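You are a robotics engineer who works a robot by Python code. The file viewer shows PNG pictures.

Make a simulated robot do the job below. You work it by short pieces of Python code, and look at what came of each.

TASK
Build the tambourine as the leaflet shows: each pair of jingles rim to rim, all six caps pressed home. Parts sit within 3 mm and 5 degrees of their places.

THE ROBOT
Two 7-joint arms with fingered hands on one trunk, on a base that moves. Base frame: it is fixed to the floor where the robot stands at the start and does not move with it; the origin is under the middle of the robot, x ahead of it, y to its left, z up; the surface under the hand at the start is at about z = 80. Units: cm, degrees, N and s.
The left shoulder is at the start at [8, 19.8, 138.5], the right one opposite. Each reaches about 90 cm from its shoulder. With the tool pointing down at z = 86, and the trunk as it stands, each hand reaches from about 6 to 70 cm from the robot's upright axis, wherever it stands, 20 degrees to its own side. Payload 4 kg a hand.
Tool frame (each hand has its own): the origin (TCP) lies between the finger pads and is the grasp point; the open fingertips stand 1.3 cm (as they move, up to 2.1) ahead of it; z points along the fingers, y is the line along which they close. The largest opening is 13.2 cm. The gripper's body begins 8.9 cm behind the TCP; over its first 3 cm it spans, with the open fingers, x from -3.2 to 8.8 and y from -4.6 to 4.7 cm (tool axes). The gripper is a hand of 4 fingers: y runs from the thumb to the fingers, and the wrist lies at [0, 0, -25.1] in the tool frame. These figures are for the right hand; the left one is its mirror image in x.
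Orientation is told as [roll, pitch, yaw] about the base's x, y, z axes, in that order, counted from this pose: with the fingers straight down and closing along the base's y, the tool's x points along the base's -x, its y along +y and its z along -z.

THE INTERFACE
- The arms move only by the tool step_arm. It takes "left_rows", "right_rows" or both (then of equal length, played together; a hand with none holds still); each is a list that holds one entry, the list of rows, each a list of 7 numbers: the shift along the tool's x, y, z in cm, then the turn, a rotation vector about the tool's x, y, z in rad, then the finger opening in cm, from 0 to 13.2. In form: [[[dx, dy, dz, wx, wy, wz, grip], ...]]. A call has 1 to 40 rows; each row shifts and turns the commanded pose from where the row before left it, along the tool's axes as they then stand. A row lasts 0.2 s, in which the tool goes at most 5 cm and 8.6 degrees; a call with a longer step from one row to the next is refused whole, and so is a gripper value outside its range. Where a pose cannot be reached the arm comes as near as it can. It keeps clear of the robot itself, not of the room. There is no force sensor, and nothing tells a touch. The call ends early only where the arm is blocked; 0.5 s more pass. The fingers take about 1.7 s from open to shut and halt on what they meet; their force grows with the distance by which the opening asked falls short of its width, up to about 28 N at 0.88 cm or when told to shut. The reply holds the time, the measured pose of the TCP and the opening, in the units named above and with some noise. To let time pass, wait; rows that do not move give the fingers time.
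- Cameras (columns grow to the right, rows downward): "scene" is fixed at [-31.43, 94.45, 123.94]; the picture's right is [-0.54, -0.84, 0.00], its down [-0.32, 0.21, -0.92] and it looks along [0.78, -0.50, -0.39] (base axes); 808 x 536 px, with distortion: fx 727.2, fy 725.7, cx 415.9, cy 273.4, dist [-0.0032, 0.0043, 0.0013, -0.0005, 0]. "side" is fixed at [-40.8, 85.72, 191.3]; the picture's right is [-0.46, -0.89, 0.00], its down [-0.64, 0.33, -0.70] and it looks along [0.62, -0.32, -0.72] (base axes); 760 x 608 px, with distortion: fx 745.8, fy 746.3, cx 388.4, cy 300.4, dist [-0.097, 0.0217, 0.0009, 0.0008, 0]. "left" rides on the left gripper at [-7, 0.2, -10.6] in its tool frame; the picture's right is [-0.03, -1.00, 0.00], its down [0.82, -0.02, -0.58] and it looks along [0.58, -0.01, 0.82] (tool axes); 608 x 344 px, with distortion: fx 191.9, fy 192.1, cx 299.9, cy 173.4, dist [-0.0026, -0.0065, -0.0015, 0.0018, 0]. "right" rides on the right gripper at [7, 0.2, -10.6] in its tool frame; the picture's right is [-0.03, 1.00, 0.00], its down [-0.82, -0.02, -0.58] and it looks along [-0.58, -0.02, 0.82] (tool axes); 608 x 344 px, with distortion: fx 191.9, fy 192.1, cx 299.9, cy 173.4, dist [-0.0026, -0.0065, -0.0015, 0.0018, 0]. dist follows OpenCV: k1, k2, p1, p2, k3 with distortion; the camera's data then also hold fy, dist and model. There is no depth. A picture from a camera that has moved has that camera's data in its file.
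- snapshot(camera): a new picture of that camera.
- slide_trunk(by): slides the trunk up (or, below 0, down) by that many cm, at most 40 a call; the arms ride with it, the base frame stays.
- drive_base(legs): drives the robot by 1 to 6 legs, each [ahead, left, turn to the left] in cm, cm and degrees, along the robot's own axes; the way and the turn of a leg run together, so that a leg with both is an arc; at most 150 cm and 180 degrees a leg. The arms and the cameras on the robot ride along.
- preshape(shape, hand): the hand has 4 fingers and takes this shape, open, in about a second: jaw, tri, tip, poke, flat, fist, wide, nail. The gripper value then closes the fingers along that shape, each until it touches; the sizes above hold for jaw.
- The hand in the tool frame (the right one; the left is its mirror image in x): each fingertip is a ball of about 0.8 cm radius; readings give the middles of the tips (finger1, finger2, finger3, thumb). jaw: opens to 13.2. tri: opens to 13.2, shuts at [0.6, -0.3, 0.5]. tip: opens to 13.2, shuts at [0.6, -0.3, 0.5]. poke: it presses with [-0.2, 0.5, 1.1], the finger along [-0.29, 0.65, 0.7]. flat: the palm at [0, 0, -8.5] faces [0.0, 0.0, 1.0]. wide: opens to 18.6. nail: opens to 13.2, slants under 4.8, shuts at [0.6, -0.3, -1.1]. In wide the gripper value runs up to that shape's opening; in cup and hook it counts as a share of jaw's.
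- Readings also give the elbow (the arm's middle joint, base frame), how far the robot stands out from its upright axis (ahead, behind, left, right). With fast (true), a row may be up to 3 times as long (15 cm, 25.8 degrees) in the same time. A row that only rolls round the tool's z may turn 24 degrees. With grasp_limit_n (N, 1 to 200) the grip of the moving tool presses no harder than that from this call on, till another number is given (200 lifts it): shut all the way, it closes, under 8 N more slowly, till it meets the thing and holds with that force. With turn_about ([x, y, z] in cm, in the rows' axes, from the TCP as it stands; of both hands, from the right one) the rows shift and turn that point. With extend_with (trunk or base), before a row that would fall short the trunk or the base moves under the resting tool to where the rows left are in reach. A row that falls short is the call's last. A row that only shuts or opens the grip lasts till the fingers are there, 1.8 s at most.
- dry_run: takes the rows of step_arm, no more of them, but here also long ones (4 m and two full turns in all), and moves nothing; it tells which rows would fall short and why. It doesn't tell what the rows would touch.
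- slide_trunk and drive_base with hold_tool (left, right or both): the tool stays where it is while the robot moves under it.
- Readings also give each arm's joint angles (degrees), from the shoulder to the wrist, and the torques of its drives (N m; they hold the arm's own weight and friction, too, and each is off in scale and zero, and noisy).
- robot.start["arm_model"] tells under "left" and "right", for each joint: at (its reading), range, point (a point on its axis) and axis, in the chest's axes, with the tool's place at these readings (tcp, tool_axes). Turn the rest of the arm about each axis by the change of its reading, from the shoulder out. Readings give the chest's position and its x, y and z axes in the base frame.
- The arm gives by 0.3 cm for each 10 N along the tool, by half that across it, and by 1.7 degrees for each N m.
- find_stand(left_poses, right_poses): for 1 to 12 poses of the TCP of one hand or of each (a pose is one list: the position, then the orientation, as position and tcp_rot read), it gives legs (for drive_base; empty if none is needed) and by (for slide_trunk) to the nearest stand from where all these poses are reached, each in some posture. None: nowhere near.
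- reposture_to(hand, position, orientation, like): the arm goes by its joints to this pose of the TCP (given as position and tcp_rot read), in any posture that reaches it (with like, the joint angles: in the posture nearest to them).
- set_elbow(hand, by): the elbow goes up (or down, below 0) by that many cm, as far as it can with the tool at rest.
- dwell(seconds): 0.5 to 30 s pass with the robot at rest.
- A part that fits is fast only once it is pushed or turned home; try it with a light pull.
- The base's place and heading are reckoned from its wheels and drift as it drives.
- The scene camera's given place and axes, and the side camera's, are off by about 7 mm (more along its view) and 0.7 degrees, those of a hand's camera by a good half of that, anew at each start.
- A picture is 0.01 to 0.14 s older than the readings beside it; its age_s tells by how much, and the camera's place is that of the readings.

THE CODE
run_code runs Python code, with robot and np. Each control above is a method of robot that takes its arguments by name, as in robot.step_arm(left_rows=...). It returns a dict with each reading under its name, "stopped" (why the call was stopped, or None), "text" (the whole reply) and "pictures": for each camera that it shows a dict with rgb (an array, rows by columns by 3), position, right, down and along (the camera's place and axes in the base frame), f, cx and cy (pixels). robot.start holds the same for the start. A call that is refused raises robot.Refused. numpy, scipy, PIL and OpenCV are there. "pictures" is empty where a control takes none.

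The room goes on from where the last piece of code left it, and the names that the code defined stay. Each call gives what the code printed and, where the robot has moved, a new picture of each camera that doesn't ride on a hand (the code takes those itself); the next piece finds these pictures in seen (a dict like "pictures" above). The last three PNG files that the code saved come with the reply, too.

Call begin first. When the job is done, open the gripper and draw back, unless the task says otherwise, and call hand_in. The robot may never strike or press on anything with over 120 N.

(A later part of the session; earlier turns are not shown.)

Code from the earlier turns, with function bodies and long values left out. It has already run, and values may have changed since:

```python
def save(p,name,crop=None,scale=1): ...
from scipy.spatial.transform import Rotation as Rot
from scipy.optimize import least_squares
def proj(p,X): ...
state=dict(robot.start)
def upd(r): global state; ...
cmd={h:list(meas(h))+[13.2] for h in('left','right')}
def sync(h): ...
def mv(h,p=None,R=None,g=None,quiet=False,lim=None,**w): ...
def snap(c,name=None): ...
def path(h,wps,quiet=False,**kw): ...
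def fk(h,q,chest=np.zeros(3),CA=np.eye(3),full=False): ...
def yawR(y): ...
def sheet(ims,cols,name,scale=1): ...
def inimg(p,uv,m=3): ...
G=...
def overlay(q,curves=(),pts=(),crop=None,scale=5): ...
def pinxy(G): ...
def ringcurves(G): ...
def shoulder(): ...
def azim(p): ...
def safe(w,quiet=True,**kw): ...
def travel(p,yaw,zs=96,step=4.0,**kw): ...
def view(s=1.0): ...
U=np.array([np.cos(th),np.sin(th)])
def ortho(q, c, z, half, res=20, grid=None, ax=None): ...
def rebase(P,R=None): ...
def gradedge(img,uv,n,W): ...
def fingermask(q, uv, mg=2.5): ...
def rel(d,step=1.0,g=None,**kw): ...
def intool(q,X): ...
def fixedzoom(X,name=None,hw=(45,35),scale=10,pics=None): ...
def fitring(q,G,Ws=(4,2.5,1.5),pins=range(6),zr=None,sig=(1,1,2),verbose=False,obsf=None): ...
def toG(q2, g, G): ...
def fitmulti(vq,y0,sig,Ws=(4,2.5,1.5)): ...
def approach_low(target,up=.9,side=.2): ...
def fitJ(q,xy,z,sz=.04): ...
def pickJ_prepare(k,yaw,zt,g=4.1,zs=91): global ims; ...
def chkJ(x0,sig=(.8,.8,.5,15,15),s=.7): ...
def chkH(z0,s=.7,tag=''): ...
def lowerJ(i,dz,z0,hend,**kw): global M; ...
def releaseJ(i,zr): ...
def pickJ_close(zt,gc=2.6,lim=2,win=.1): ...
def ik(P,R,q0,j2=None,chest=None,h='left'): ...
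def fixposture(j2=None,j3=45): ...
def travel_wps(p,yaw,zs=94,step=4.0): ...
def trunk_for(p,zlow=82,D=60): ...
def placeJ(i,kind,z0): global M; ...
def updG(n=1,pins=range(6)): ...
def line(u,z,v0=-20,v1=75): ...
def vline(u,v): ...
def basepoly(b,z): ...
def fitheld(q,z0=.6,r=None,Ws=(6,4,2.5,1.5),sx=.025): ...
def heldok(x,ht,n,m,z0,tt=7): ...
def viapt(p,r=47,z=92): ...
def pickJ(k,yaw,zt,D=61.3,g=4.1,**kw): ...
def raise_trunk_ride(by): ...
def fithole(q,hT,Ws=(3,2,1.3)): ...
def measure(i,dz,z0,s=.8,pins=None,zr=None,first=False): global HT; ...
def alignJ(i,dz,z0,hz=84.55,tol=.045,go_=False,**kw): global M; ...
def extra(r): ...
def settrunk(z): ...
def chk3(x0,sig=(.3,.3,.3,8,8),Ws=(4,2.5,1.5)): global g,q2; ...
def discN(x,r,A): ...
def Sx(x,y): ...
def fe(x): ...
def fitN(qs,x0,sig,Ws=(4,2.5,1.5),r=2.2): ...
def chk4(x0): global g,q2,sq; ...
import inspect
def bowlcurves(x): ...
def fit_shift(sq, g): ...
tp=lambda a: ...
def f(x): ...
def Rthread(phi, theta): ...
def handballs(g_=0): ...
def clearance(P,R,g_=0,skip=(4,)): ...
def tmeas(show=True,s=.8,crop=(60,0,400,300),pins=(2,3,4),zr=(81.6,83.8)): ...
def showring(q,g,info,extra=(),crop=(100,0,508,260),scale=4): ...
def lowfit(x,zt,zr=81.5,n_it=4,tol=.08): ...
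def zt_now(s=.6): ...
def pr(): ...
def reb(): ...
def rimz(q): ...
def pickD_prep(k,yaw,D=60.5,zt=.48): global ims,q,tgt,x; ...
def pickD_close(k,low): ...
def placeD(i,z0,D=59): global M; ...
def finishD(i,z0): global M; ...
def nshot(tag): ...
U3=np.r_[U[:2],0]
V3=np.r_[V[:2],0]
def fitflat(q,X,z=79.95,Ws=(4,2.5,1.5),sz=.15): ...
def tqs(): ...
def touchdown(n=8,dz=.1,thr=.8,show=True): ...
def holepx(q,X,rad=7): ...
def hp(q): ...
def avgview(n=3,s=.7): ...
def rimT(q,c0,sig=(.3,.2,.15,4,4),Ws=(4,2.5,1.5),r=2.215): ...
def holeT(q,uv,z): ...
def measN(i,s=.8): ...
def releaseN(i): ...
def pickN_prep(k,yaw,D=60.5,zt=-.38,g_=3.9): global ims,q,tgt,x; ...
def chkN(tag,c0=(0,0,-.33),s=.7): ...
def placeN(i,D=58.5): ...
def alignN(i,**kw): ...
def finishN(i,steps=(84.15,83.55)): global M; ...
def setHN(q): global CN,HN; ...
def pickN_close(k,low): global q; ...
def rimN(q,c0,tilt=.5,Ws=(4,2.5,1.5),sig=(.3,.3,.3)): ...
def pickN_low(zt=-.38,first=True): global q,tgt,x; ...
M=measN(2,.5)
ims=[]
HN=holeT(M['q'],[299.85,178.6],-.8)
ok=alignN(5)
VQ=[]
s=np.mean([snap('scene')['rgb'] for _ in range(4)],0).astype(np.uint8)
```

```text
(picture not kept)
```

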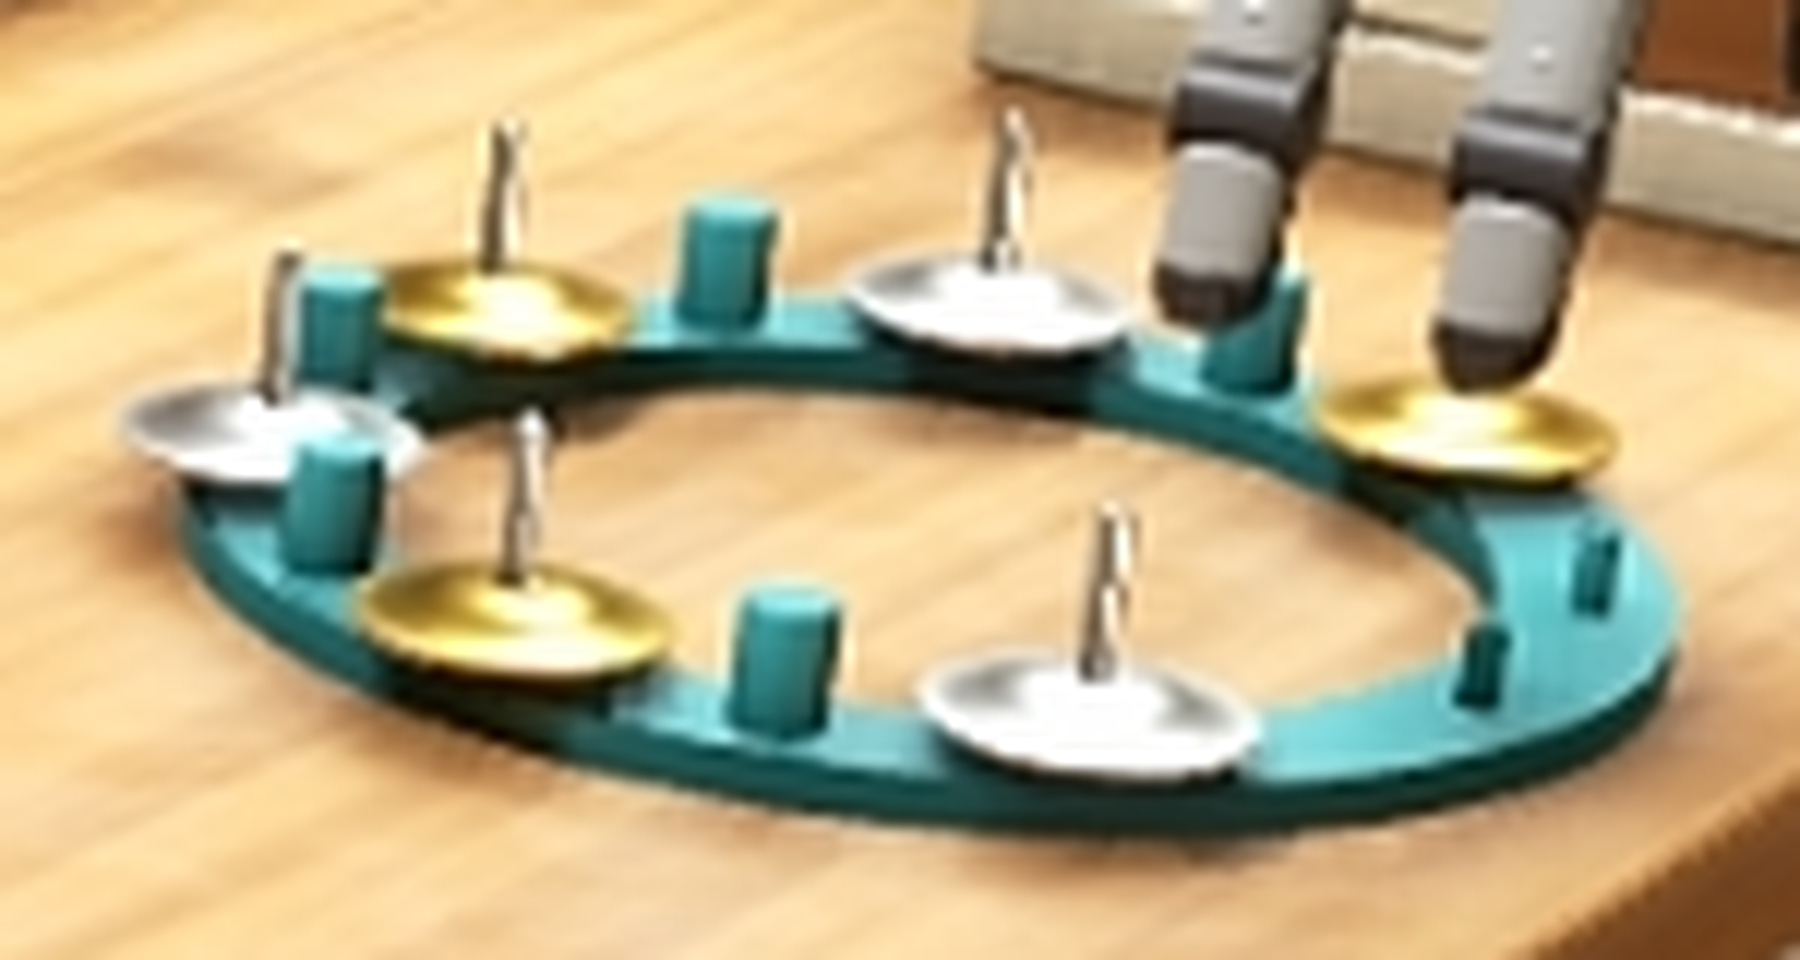

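```python
print(state['text'])
S=shoulder(); gc=np.array([32.33,50.31])
for nm,p in (('grip',gc),('cap',[37.22,48.42]),('cap',[36.22,51.51]),('yellow near',[36.5,58.5]),('yellow c',[35.7,67.6])):
    print(nm,np.linalg.norm(np.array(p)-S).round(1),azim(p))
for z in (88,82.2):
    for ch in (139,143):
        for j2 in (-45,-35,-25,-15):
            qj,e=ik(np.r_[gc,z],yawR(-69),np.array([80,-30,80,50,40,-120,10.]),j2=j2,chest=np.array([-1,17.35,ch]))
            pts=fk('left',qj,np.array([-1,17.35,ch]),np.array(state['chest axes']).T,full=True)[2]
            print(z,ch,qj.round(0),round(e,2),'j3pt',pts[2].round(0),'j4pt',pts[3].round(0),'dist to axis',np.linalg.norm(pts[2:5,:2]-[-1,17.35],axis=1).round(1))
qb=np.array([36.9,-39.3,84.8,60.0,48.4,-132.5,-33.7]); pts=fk('left',qb,np.array([-1,17.35,139]),np.array(state['chest axes']).T,full=True)[2]; print('blocked',pts.round(1),np.linalg.norm(pts[2:5,:2]-[-1,17.35],axis=1))
print(robot.find_stand(left_poses=[[*gc,82.2,0,0,-69],[*gc,90,0,0,-69],[39.5,-7,82.3,0,0,-70]])['text'])
```

```text
time_s: 1163.8
left_position: [41.08, -7.43, 88.17]
left_tcp_rot: [0.3, 0.3, -160.1]
left_grip_width: 13.2
left_shape: jaw
left_fingertips: [[-1.78, 7.37, 0.49], [1.79, 7.35, 0.61], [1.81, -7.34, 0.49], [-1.79, -7.44, 0.54]]
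left_joint angles: [-25.5, -7.3, 72.7, 23.3, 33.8, -106.9, 20.3]
left_joint torques: [-0.04, 13.38, 14.44, 5.36, -0.04, -0.04, -0.02]
left_elbow: [23.73, 18.35, 117.78]
right_position: [11.76, -38.95, 104.28]
right_tcp_rot: [-0.4, 0.2, -61.0]
right_grip_width: 13.18
right_shape: jaw
right_fingertips: [[1.8, 7.43, 0.56], [-1.87, 7.36, 0.5], [-1.83, -7.43, 0.54], [1.82, -7.39, 0.5]]
right_joint angles: [34.4, -25.1, 92.3, 48.3, 113.3, 155.3, 19.2]
right_joint torques: [-0.15, 7.61, 16.74, 5.1, -0.13, 0.06, 0.03]
right_elbow: [-0.08, -12.51, 119.75]
trunk travel left (down, up): [-79.0, 5.0]
robot x, y, heading: [-0.74, 17.42, -31.1]
stands out: [57.2, 27.5, 28.7, 50.4]
chest position: [-1.14, 17.35, 138.08]
chest axes: [[0.8575, -0.5145, -0.0018], [0.5145, 0.8575, 0.001], [0.0011, -0.0018, 1.0]]
grip 26.1 50.60091446030506
cap 28.2 40.43704868871837
cap 29.6 46.25354919818308
yellow near 35.2 53.82294942168065
yellow c 42.5 61.970476054692604
88 139 [  82.  -45.   58.   87.   43. -124.   13.] 0.0 j3pt [  8.  21. 127.] j4pt [ 13.  27. 112.] dist to axis [10.  16.7 26.6]
88 139 [  82.  -35.   40.   99.   48. -132.   19.] 0.0 j3pt [ 10.  23. 125.] j4pt [ 13.  27. 109.] dist to axis [12.  16.9 27. ]
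88 139 [  82.  -25.   23.  110.   53. -139.   24.] 0.0 j3pt [ 11.  25. 124.] j4pt [ 13.  27. 107.] dist to axis [14.4 17.2 27.4]
88 139 [  82.  -15.    5.  121.   57. -144.   27.] 0.0 j3pt [ 13.  27. 123.] j4pt [ 13.  27. 106.] dist to axis [17.  17.5 27.7]
88 143 [  82.  -45.   58.   79.   37. -113.    7.] 0.0 j3pt [  8.  21. 131.] j4pt [ 13.  27. 116.] dist to axis [10.  16.7 26.3]
88 143 [  82.  -35.   39.   93.   41. -120.   11.] 0.0 j3pt [ 10.  23. 129.] j4pt [ 13.  27. 113.] dist to axis [12.  16.6 26.5]
88 143 [  82.  -25.   21.  105.   45. -126.   15.] 0.0 j3pt [ 11.  25. 128.] j4pt [ 13.  27. 111.] dist to axis [14.4 16.7 26.7]
88 143 [  82.  -15.    2.  116.   47. -130.   17.] 0.0 j3pt [ 13.  27. 127.] j4pt [ 13.  27. 110.] dist to axis [17.  16.8 26.9]
82.2 139 [  82.  -45.   59.   75.   34. -107.    5.] 0.0 j3pt [  8.  21. 127.] j4pt [ 13.  27. 112.] dist to axis [10.  16.9 26.3]
82.2 139 [  82.  -35.   40.   89.   38. -115.    9.] 0.0 j3pt [ 10.  23. 125.] j4pt [ 13.  27. 109.] dist to axis [12.  16.7 26.4]
82.2 139 [  82.  -25.   21.  102.   41. -121.   12.] 0.0 j3pt [ 11.  25. 124.] j4pt [ 13.  27. 107.] dist to axis [14.4 16.6 26.5]
82.2 139 [  82.  -15.    2.  113.   43. -124.   14.] 0.0 j3pt [ 13.  27. 123.] j4pt [ 13.  27. 106.] dist to axis [17.  16.7 26.6]
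82.2 143 [ 82. -45.  62.  62.  29. -96.  -1.] 0.0 j3pt [  8.  21. 131.] j4pt [ 14.  28. 116.] dist to axis [10.  17.9 26.6]
82.2 143 [  82.  -35.   41.   80.   33. -104.    3.] 0.0 j3pt [ 10.  23. 129.] j4pt [ 13.  27. 113.] dist to axis [12.  17.1 26.4]
82.2 143 [  82.  -25.   21.   94.   36. -110.    6.] 0.0 j3pt [ 11.  25. 128.] j4pt [ 13.  27. 111.] dist to axis [14.4 16.8 26.3]
82.2 143 [  82.  -15.    2.  105.   37. -113.    7.] 0.0 j3pt [ 13.  27. 127.] j4pt [ 13.  27. 110.] dist to axis [17.  16.7 26.4]
blocked [[ 15.9  30.1 149. ]
 [ 15.9  30.1 139. ]
 [  5.3  29.  126. ]
 [ 19.7  30.6 116.8]
 [ 30.   31.6 116. ]
 [ 49.9  33.7 121.5]
 [ 50.   33.8 114.5]] [13.29 24.58 34.17]
legs: []
by: -10.0
at 1164 s; pictures: scene, side
```

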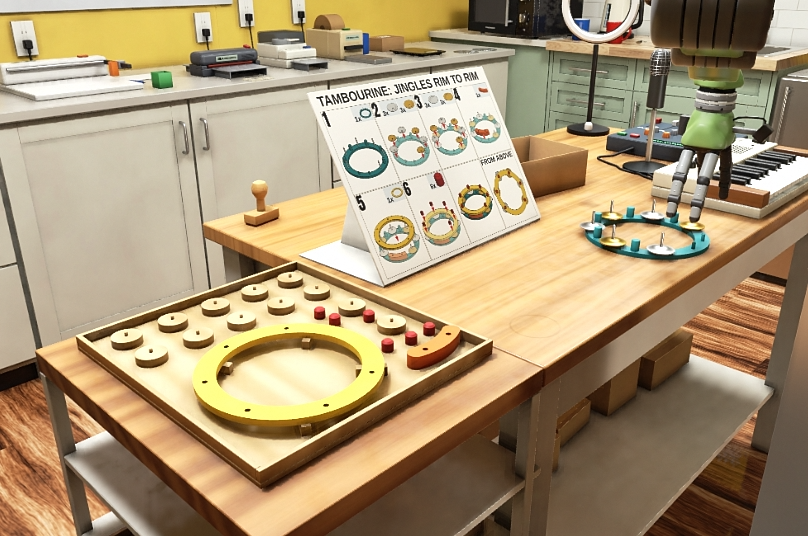

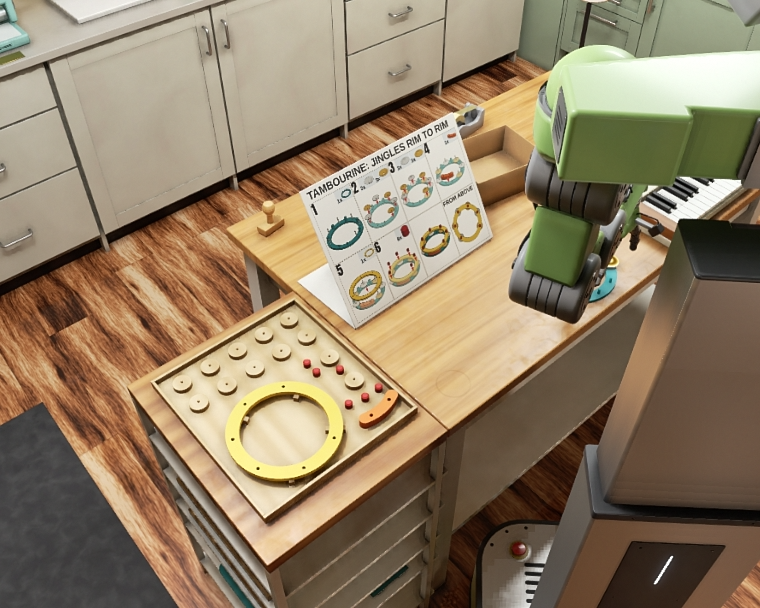

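```python
mv('left',g=4.0,quiet=True)
path('left',[dict(p=[46,2,93],step=3)],quiet=True)
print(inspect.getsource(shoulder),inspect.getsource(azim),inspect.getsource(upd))
r=upd(robot.drive_base(legs=[[5.3,-6.0,0]])); print(r['text'])
sync('right'); q=view(.8); rebase(q['base'][0],q['base'][1]); print(shoulder())
q2,g,info=fitring(q,G,zr=(82.3,83.9),verbose=True); save(showring(q2,g,info,crop=(100,0,508,300),scale=3),'a.png')
```

```text
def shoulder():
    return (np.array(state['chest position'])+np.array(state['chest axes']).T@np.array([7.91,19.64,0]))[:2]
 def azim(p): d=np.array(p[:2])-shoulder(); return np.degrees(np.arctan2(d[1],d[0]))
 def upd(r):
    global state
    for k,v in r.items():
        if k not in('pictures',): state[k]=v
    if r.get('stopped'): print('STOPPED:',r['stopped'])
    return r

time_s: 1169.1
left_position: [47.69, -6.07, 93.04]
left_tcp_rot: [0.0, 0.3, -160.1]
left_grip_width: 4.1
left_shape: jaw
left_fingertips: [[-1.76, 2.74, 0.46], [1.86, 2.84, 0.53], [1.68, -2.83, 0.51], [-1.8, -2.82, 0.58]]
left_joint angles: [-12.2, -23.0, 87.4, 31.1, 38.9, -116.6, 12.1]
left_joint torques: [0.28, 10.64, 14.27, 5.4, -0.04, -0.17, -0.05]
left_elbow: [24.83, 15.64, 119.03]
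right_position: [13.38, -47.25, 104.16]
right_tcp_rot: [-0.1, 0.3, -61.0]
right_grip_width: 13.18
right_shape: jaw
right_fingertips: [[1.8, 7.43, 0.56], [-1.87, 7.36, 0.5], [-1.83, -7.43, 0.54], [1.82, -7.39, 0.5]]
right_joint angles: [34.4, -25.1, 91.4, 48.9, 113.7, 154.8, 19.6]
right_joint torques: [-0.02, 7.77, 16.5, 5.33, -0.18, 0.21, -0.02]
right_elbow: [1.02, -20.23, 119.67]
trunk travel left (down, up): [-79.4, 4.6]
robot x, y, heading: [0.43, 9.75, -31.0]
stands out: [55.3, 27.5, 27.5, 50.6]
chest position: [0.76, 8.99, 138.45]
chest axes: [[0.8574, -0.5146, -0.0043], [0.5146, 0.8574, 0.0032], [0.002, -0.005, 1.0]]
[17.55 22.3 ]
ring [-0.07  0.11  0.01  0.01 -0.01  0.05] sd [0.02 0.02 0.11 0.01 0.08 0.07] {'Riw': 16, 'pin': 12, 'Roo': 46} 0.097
at 1170 s; pictures: scene, side, a.png
```

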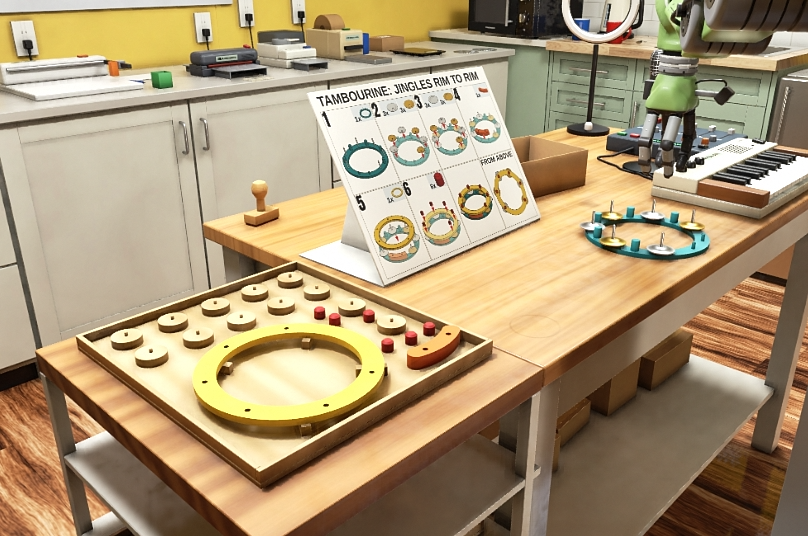

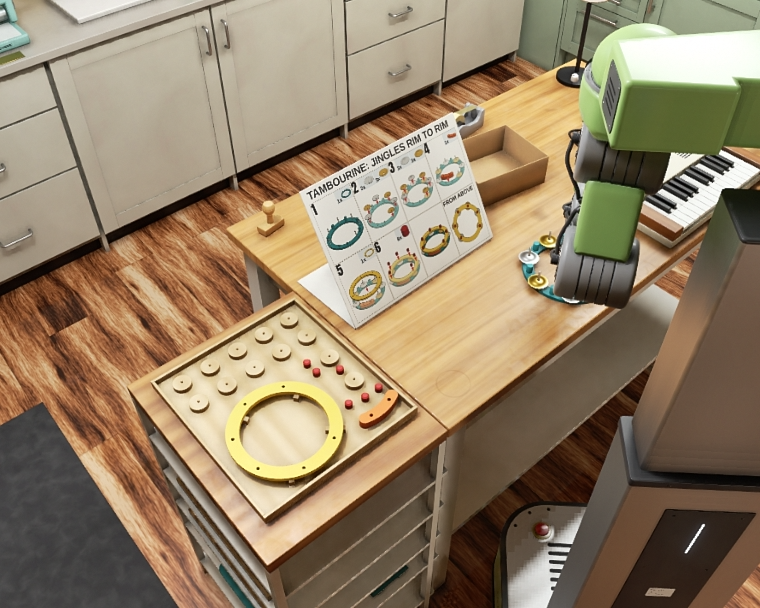

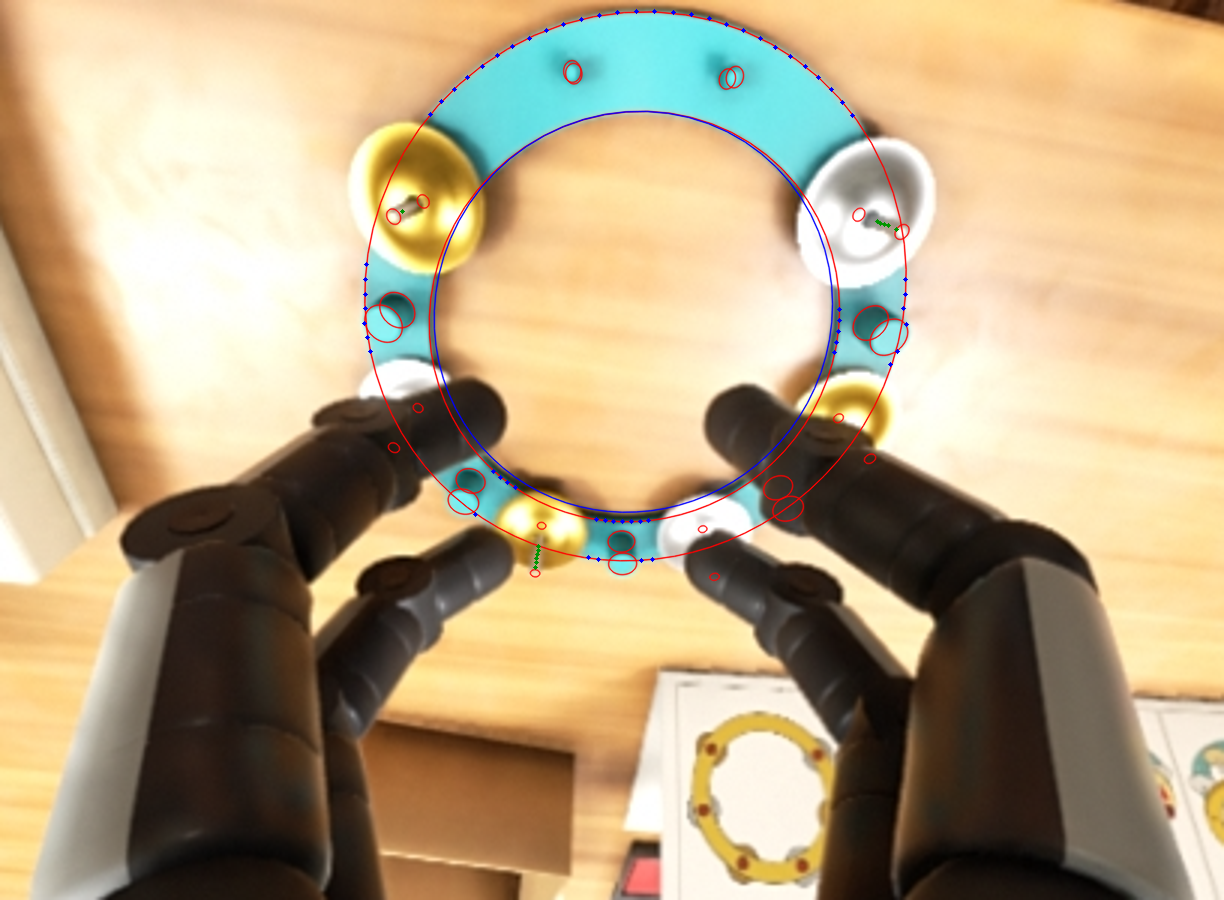

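```python
G['c']=np.array([48.12,-4.1]); G['a']=19.95
src=inspect.getsource(travel_wps).replace("[-50,-35,-20,20,32,45],[60,45,37.5,37.5,45,66]","[-50,-35,-18,33,42,55],[60,45,37.5,37.5,45,66]").replace("[-50,-30,25,40],[33,37,37,33]","[-45,-15,45,58],[31,36.5,36.5,30]").replace("min(a0,a1)<25 and max(a0,a1)>-25","min(a0,a1)<35 and max(a0,a1)>-20")
exec(src)
r=upd(robot.set_elbow(hand='left',by=-7)); print(state['left_joint angles'],state['left_elbow']); reb()
travel([40,57,91],-69,zs=93,step=3); print(state['left_joint angles'],state['left_elbow'])
path('left',[dict(p=[34,53,88],step=1.5)]); print(state['left_elbow'])
q=avgview(2,.8); save(q,'a.png',scale=2.5); save(ortho(q,[*gc,0],82.35,7,res=60,grid=1,ax=U[:2]),'b.png')
```

```text
[-12.2, -21.0, 80.6, 41.4, 43.8, -125.1, 17.0] [24.9, 15.3, 115.99]
[87.6, -20.5, 79.2, 39.0, 41.5, -121.0, 5.8] [23.38, 31.22, 115.63]
["left joints allow a turn about the tool's z of: [180.0, -180.0]"]
left t 1180.6 p [33.79 52.81 87.88] rpy [-0.1, 0.0, -69.1] err [-0.21 -0.19 -0.12] rot [-0.04  0.09 -0.1 ] grip 4.11 q [92.6, -38.6, 82.1, 50.4, 38.3, -115.3, -2.4]
[19.24, 25.89, 114.44]
at 1181 s; pictures: scene, side, a.png, b.png
```

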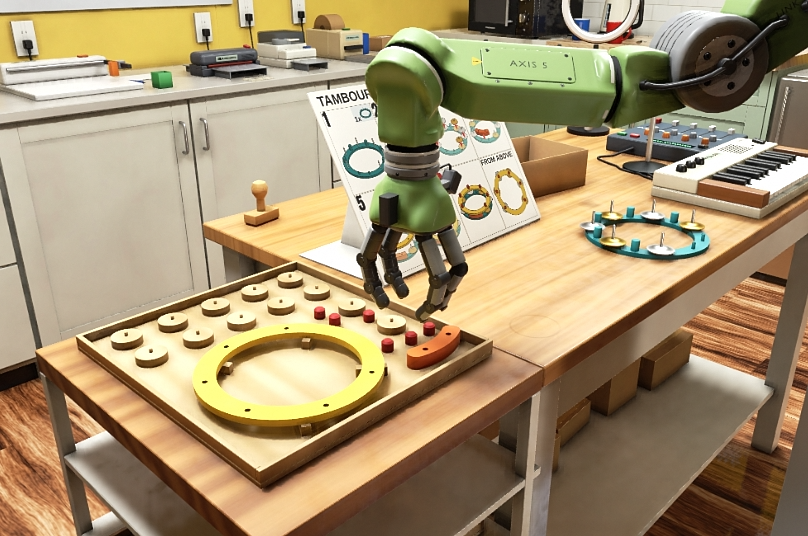

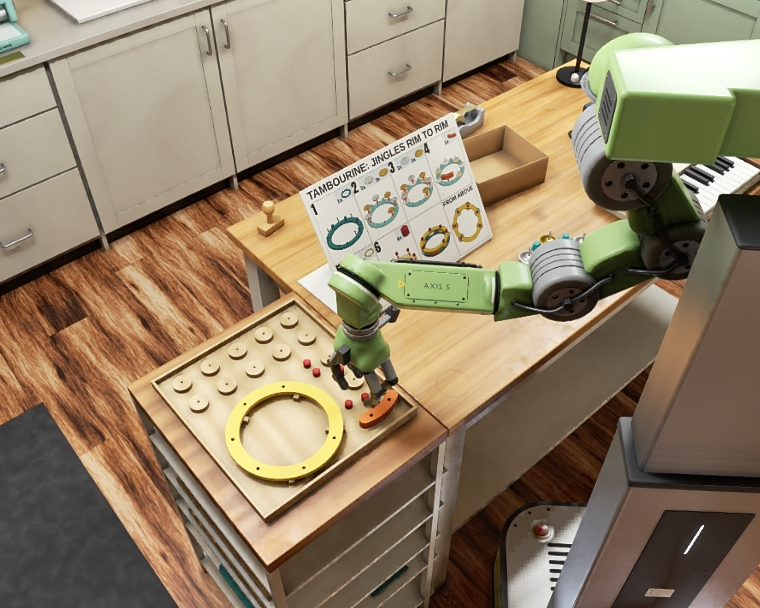

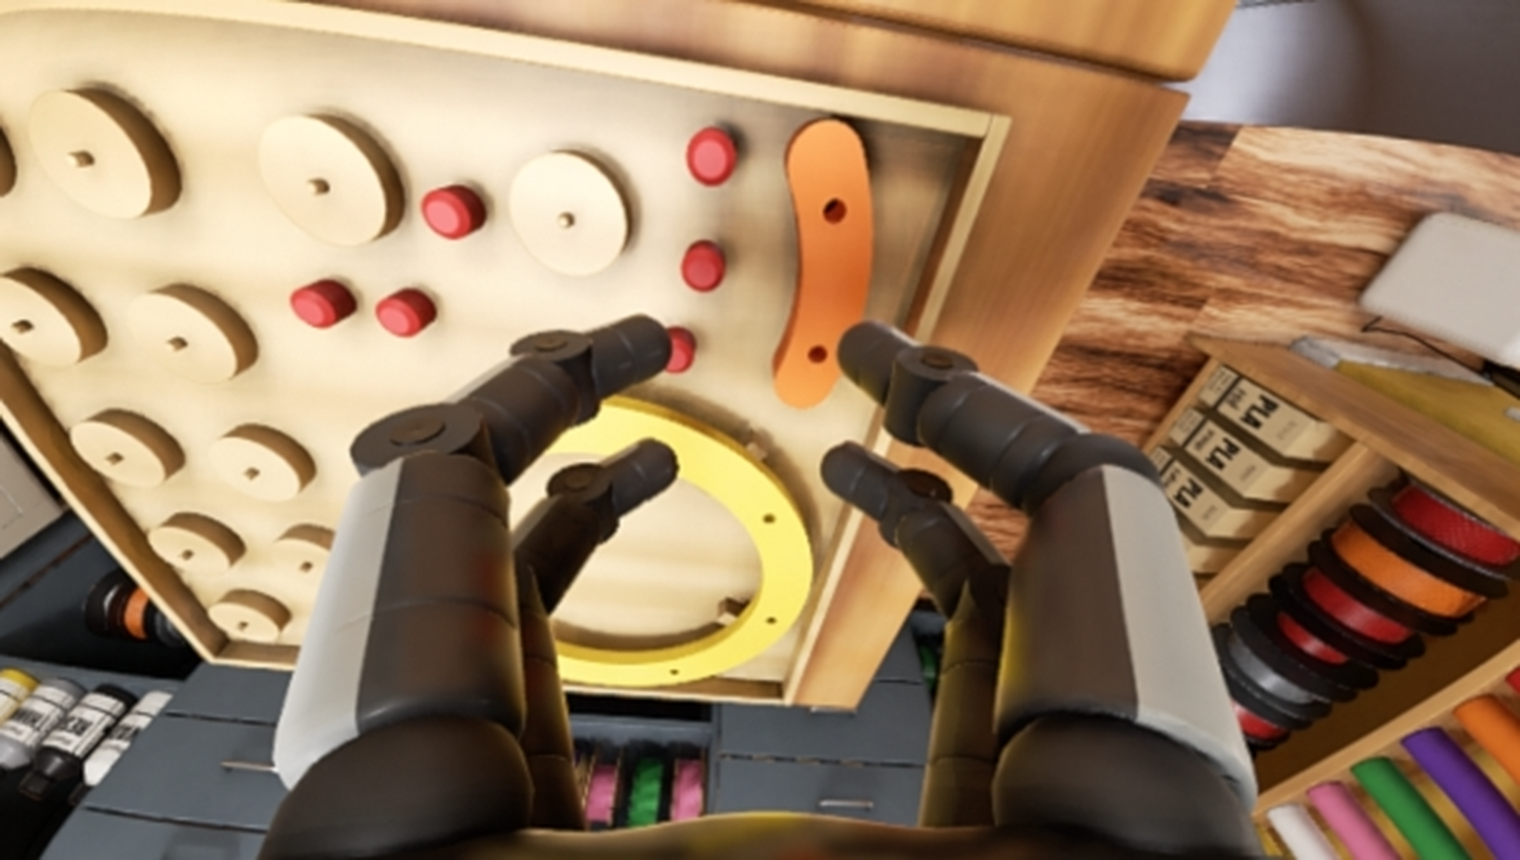

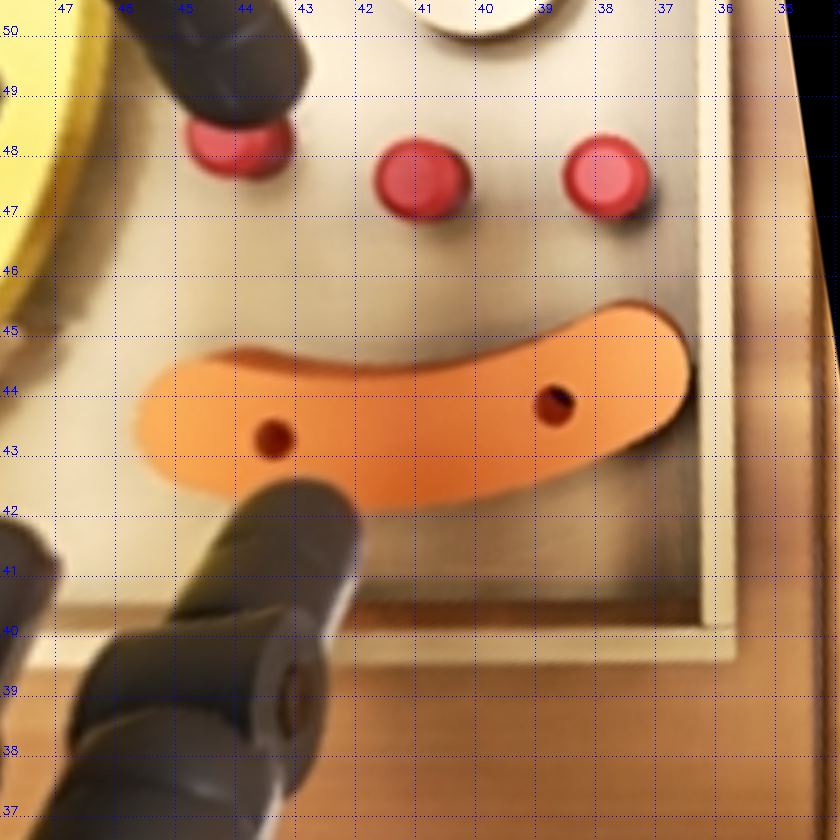

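```python
def gripcurve(w=1.1,ha=23.):
    # outline in grip frame: origin mid-holes, x along chord, y outward
    Rp=9.158; y0=Rp*np.cos(np.radians(15)); A=np.radians(np.linspace(-ha,ha,24)); P=[]
    P+=[((Rp+w)*np.sin(a),(Rp+w)*np.cos(a)-y0) for a in A]
    c=np.array([Rp*np.sin(A[-1]),Rp*np.cos(A[-1])-y0]); P+=[c+w*np.array([np.sin(A[-1]+t),np.cos(A[-1]+t)]) for t in np.linspace(0,np.pi,12)[1:-1]]
    P+=[((Rp-w)*np.sin(a),(Rp-w)*np.cos(a)-y0) for a in A[::-1]]
    c=np.array([Rp*np.sin(A[0]),Rp*np.cos(A[0])-y0]); P+=[c+w*np.array([np.sin(A[0]+np.pi+t),np.cos(A[0]+np.pi+t)]) for t in np.linspace(0,np.pi,12)[1:-1]]
    return np.array(P)
def gripW(x,P2,dz=0):
    # x: mid xyz, chord azimuth, tilt rx, ry (deg); outward = chord azimuth+90
    R=Rot.from_rotvec(np.radians([x[4],x[5],0])).as_matrix()@Rot.from_euler('z',x[3],degrees=True).as_matrix()
    return x[:3]+np.c_[P2,np.full(len(P2),dz)]@R.T
tt=np.radians(np.arange(0,360,15.)); 
def gholes(r): return [np.c_[s*2.37+r*np.cos(tt),r*np.sin(tt)] for s in(-1,1)]
def fitgrip(q,x0,sig=(.5,.5,.2,3,.5,.5),shape=(1.1,23.,.34),ss=(.03,.7,.02),Ws=(4,2.5,1.5)):
    y0=np.r_[x0,shape]; y=y0.copy(); img=q['rgb'].astype(float); SG=np.r_[sig,ss]
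    def pts(y): return [gripcurve(y[6],y[7])]+gholes(y[8])
    for W in Ws:
        ob=[]
        for j,P2 in enumerate(pts(y)):
            X=gripW(y,P2); uv=proj(q,X); T_=np.roll(uv,-1,0)-np.roll(uv,1,0); T_/=np.linalg.norm(T_,axis=1,keepdims=True); n=np.stack([T_[:,1],-T_[:,0]],1)
            off,ok,b=gradedge(img,uv,n,W if j==0 else min(W,2.5)); e=uv+off[:,None]*n; ok&=inimg(q,e)&fingermask(q,uv,1.5)
            if j==0:
                o=n*np.sign(((uv-uv.mean(0))*n).sum(1).mean()); wall=((proj(q,gripW(y,P2,-1.7))-uv)*o).sum(1); ok&=(wall<-.3)|(wall>3.5)
            ob.append((ok,e[ok],n[ok]))
        def res(v): return np.concatenate([((proj(q,gripW(v,P2[ok]))-e)*n).sum(1) for P2,(ok,e,n) in zip(pts(v),ob) if ok.any()])
        def f(v): a=res(v)/.3; return np.r_[np.sign(a)*np.sqrt(np.log1p(a*a)),(v-y0)/SG]
        y=least_squares(f,y).x
    return y,[int(o[0].sum()) for o in ob],float(np.median(abs(res(y))))
def showgrip(q,y,half=75,scale=4,extra=()):
    u=proj(q,y[:3])[0].astype(int); cl=lambda P:np.r_[P,P[:1]]
    return overlay(q,[gripW(y,cl(gripcurve(y[6],y[7])))]+[gripW(y,cl(h)) for h in gholes(y[8])]+list(extra),crop=(u[0]-half,max(u[1]-half,0),u[0]+half,max(u[1]-half,0)+2*half),scale=scale)
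m_=43.55*U3+41.02*V3
y,n,m=fitgrip(q,np.r_[m_[:2],82.33,110.8,0,0],ss=(.1,3,.05)); print(y,n,m); ims=[showgrip(q,y)]
GS=y[6:].copy()
out=np.array([np.cos(np.radians(y[3]+90)),np.sin(np.radians(y[3]+90)),0])
mv('left',g=3.6,quiet=True)
tgt=cmd['left'][0]+np.r_[y[:2],84.6]+.125*out-q['base'][0]
path('left',[dict(p=tgt,R=yawR(y[3]-180),step=.8)]); print(state['left_elbow'])
q=avgview(2,.8); y,n,m=fitgrip(q,y[:6],shape=GS,ss=(.05,1,.03)); print(y,n,m,intool(q,y[:3])); ims.append(showgrip(q,y))
sheet(ims,2,'a.png')
```

```text
[ 32.23  50.41  82.25 110.99  -0.17  -0.02   1.1   22.93   0.33] [29, 20, 18] 0.06250999852570958
["left joints allow a turn about the tool's z of: [170.0, -180.0]"]
left t 1183.8 p [31.94 50.16 84.6 ] rpy [-0.1, 0.0, -69.1] err [-0.3  -0.29 -0.12] rot [-0.04  0.09 -0.09] grip 3.7 q [93.3, -44.4, 79.5, 53.6, 34.5, -107.8, -6.9]
[17.86, 23.09, 114.11]
[ 32.19  50.29  82.24 111.04  -0.29  -0.08   1.1   22.93   0.34] [41, 18, 19] 0.052471841726167104 [0.01 0.21 2.32]
at 1185 s; pictures: scene, side, a.png
```

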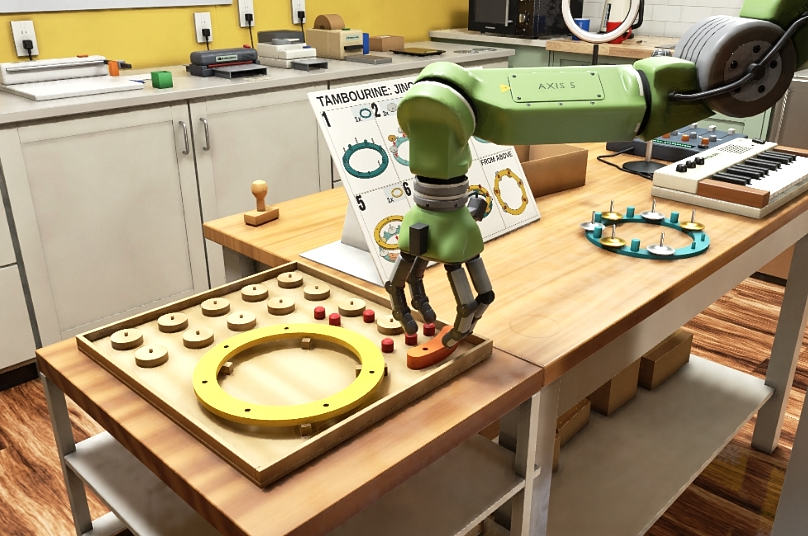

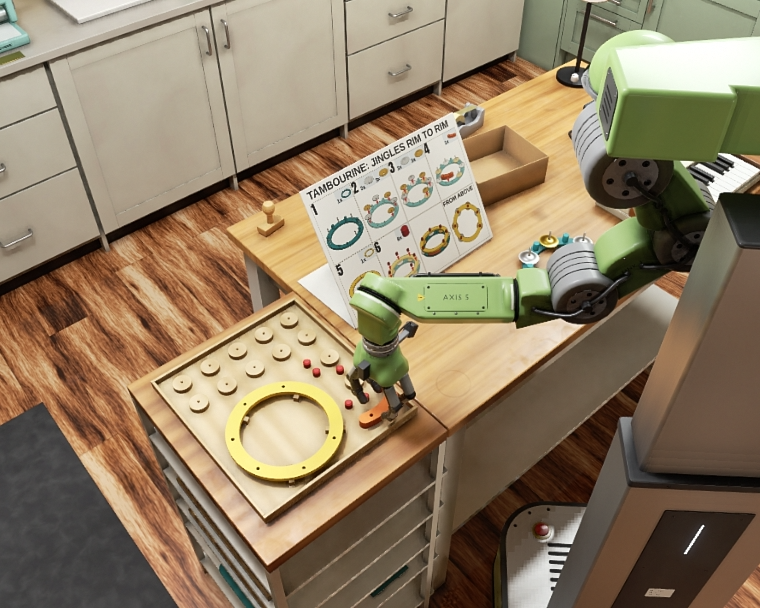

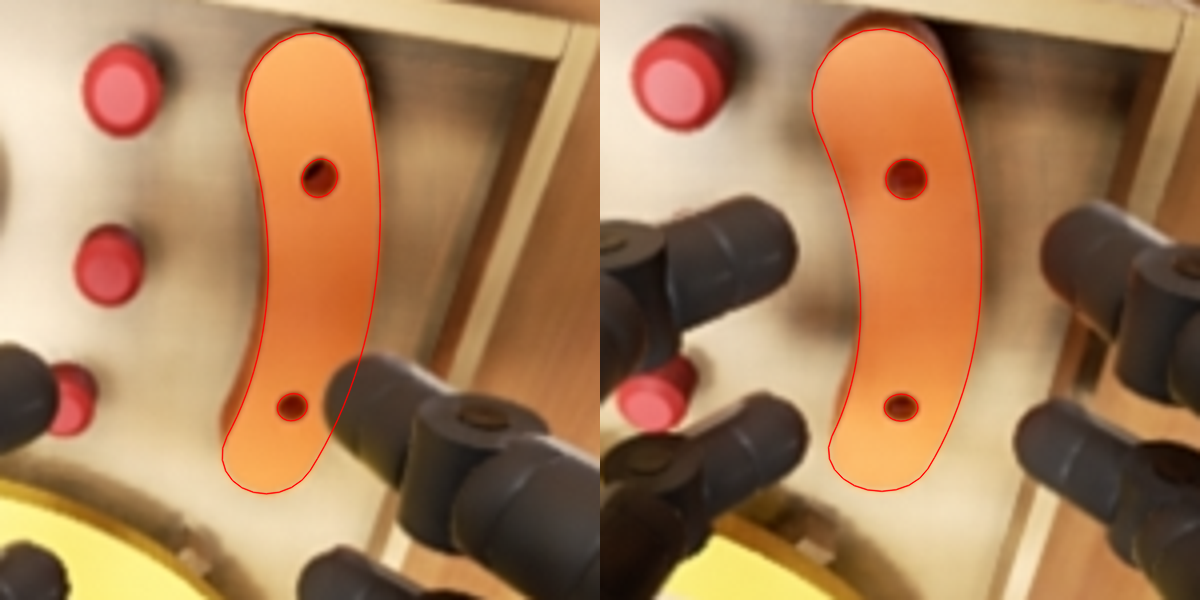

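```python
ims=[]
mv('left',g=2.9,quiet=True)
ht=intool(q,y[:3]); R=q['base'][1]
tgt=cmd['left'][0]+R@np.array([ht[0],ht[1]+.01,0])+[0,0,-(ht[2]-1.45)]
path('left',[dict(p=tgt,step=.3)],quiet=True); q=avgview(2,.8); y,n,m=fitgrip(q,y[:6],shape=GS,ss=(.02,.5,.02)); ht=intool(q,y[:3]); t0=tqs(); print(y,n,m,ht,t0)
rel(q['base'][1]@np.array([ht[0],ht[1]+.01,0])*.6+[0,0,-(ht[2]-.5)],.2); q=avgview(2,.8); y,n,m=fitgrip(q,y[:6],shape=GS,ss=(.02,.5,.02)); ht=intool(q,y[:3]); print(y,n,m,ht,tqs()-t0)
ims.append(showgrip(q,y))
if (tqs()-t0)[1:].sum()>-.8 and abs(ht[1])<.15:
    rel([0,0,-(ht[2]-.1)],.15); q=avgview(2,.8); y,n,m=fitgrip(q,y[:6],shape=GS,ss=(.02,.5,.02)); ht=intool(q,y[:3]); print(y,n,m,ht,tqs()-t0)
    ims.append(showgrip(q,y))
sheet(ims,2,'a.png'); fixedzoom(y[:3],'b.png',hw=(60,40),scale=7)
```

```text
[ 32.24  50.33  82.27 111.03  -0.51  -0.13   1.09  22.93   0.34] [43, 21, 20] 0.055659714913923575 [-0.11 -0.03  1.48] [ 5.75 12.55  5.27]
[ 32.3   50.33  82.26 111.05  -0.58  -0.27   1.09  22.93   0.34] [37, 22, 23] 0.05647283061460649 [-0.08 -0.09  0.55] [ 0.03 -0.11  0.03]
[ 32.28  50.28  82.33 111.08  -0.4   -0.36   1.1   22.91   0.34] [40, 20, 22] 0.06065946909360086 [-0.02 -0.14  0.08] [ 0.08 -0.19 -0.05]
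at 1191 s; pictures: scene, side, a.png, b.png
```

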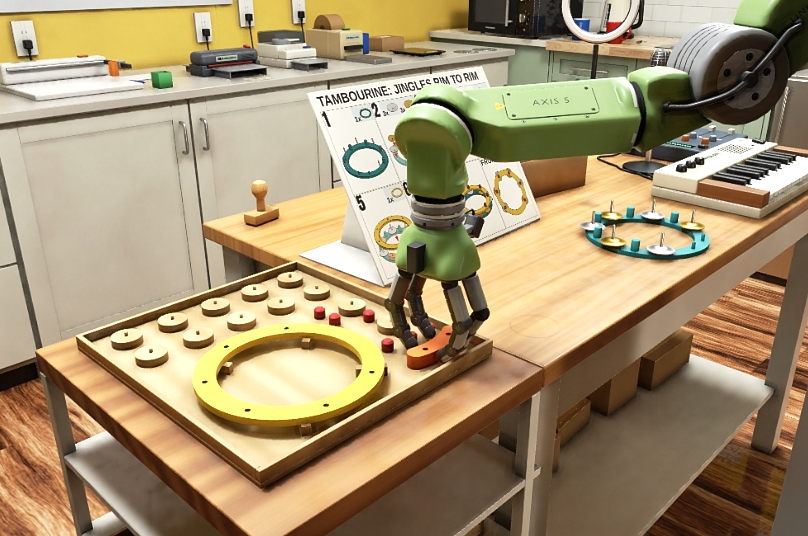

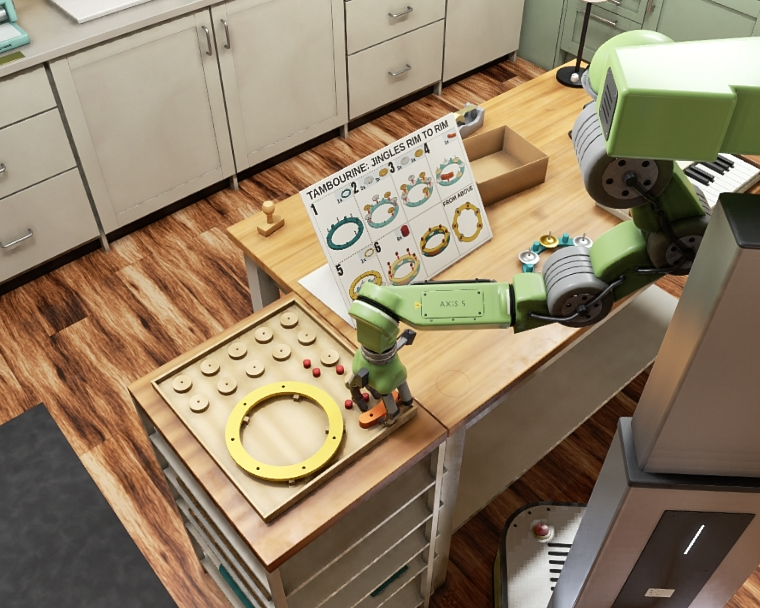

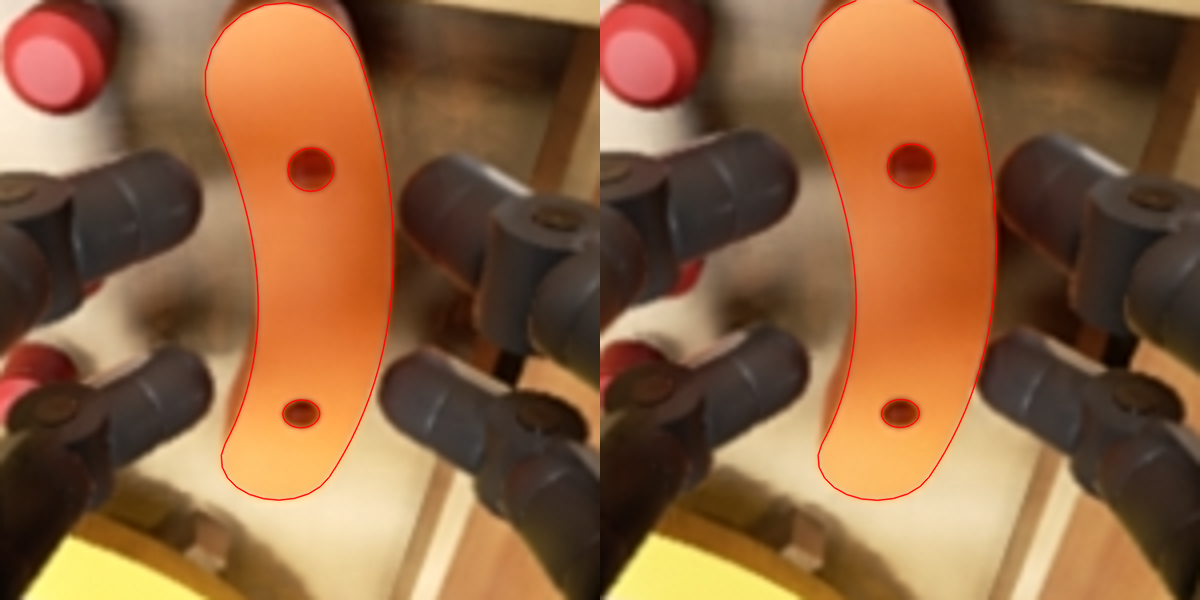

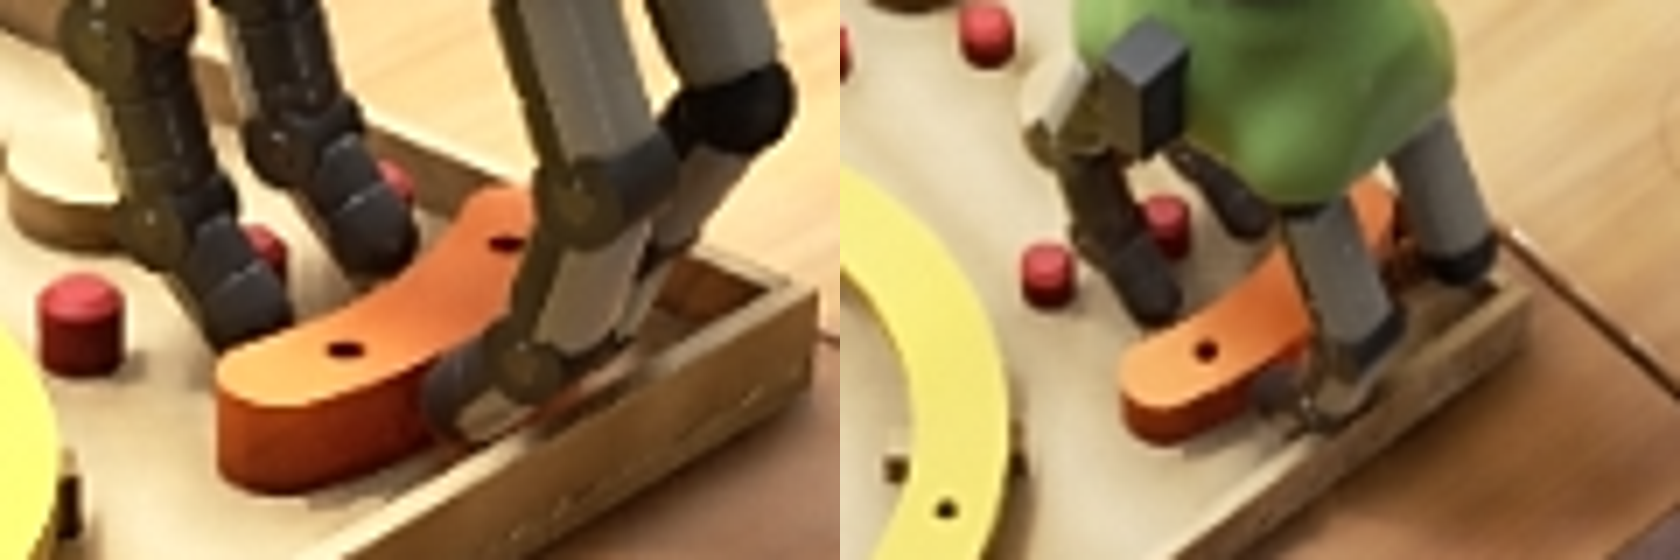

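```python
ims=[]
def chkG(tag,tl=2.5):
    global q,y
    q=avgview(2,.7); P,R=q['base']
    y,n,m=fitgrip(q,np.r_[P+R@GT,np.degrees(np.arctan2(R[1,0],R[0,0])),0,0],sig=(.3,.3,.2,2,tl,tl),shape=GS,ss=(.02,.5,.02)); ht=intool(q,y[:3])
    print(tag,state['left_grip_width'],'tool',ht,'dyaw',(y[3]-np.degrees(np.arctan2(R[1,0],R[0,0]))).round(2),'tilt',y[4:6],n,round(m,2),'hand',P); ims.append(showgrip(q,y)); return ht
GT=np.array([0,.1,0.])
rel(-.12*cmd['left'][1][:,1]+[0,0,-.06],.1)
mv('left',g=1.0,lim=3,quiet=True); GT=chkG('3N')
mv('left',g=1.0,lim=10,quiet=True,n=3); GT=chkG('10N')
rel([0,0,1.0],.3); GT=chkG('lift1')
rel([0,0,3.0],1); GT=chkG('lift4')
sheet(ims,3,'a.png')
```

```text
3N 2.02 tool [-0.01  0.08  0.05] dyaw -0.59 tilt [-0.46  0.22] [31, 21, 16] 0.07 hand [32.27 50.37 82.36]
10N 1.98 tool [-0.03  0.07 -0.01] dyaw -0.27 tilt [ 0.02 -0.46] [27, 18, 19] 0.07 hand [32.26 50.37 82.34]
lift1 1.97 tool [-0.01  0.07  0.02] dyaw -0.28 tilt [ 0.75 -1.43] [32, 19, 19] 0.06 hand [32.28 50.28 83.4 ]
lift4 1.97 tool [0.02 0.06 0.06] dyaw -0.3 tilt [0.41 0.71] [29, 22, 17] 0.06 hand [32.19 50.26 86.43]
at 1199 s; pictures: scene, side, a.png
```

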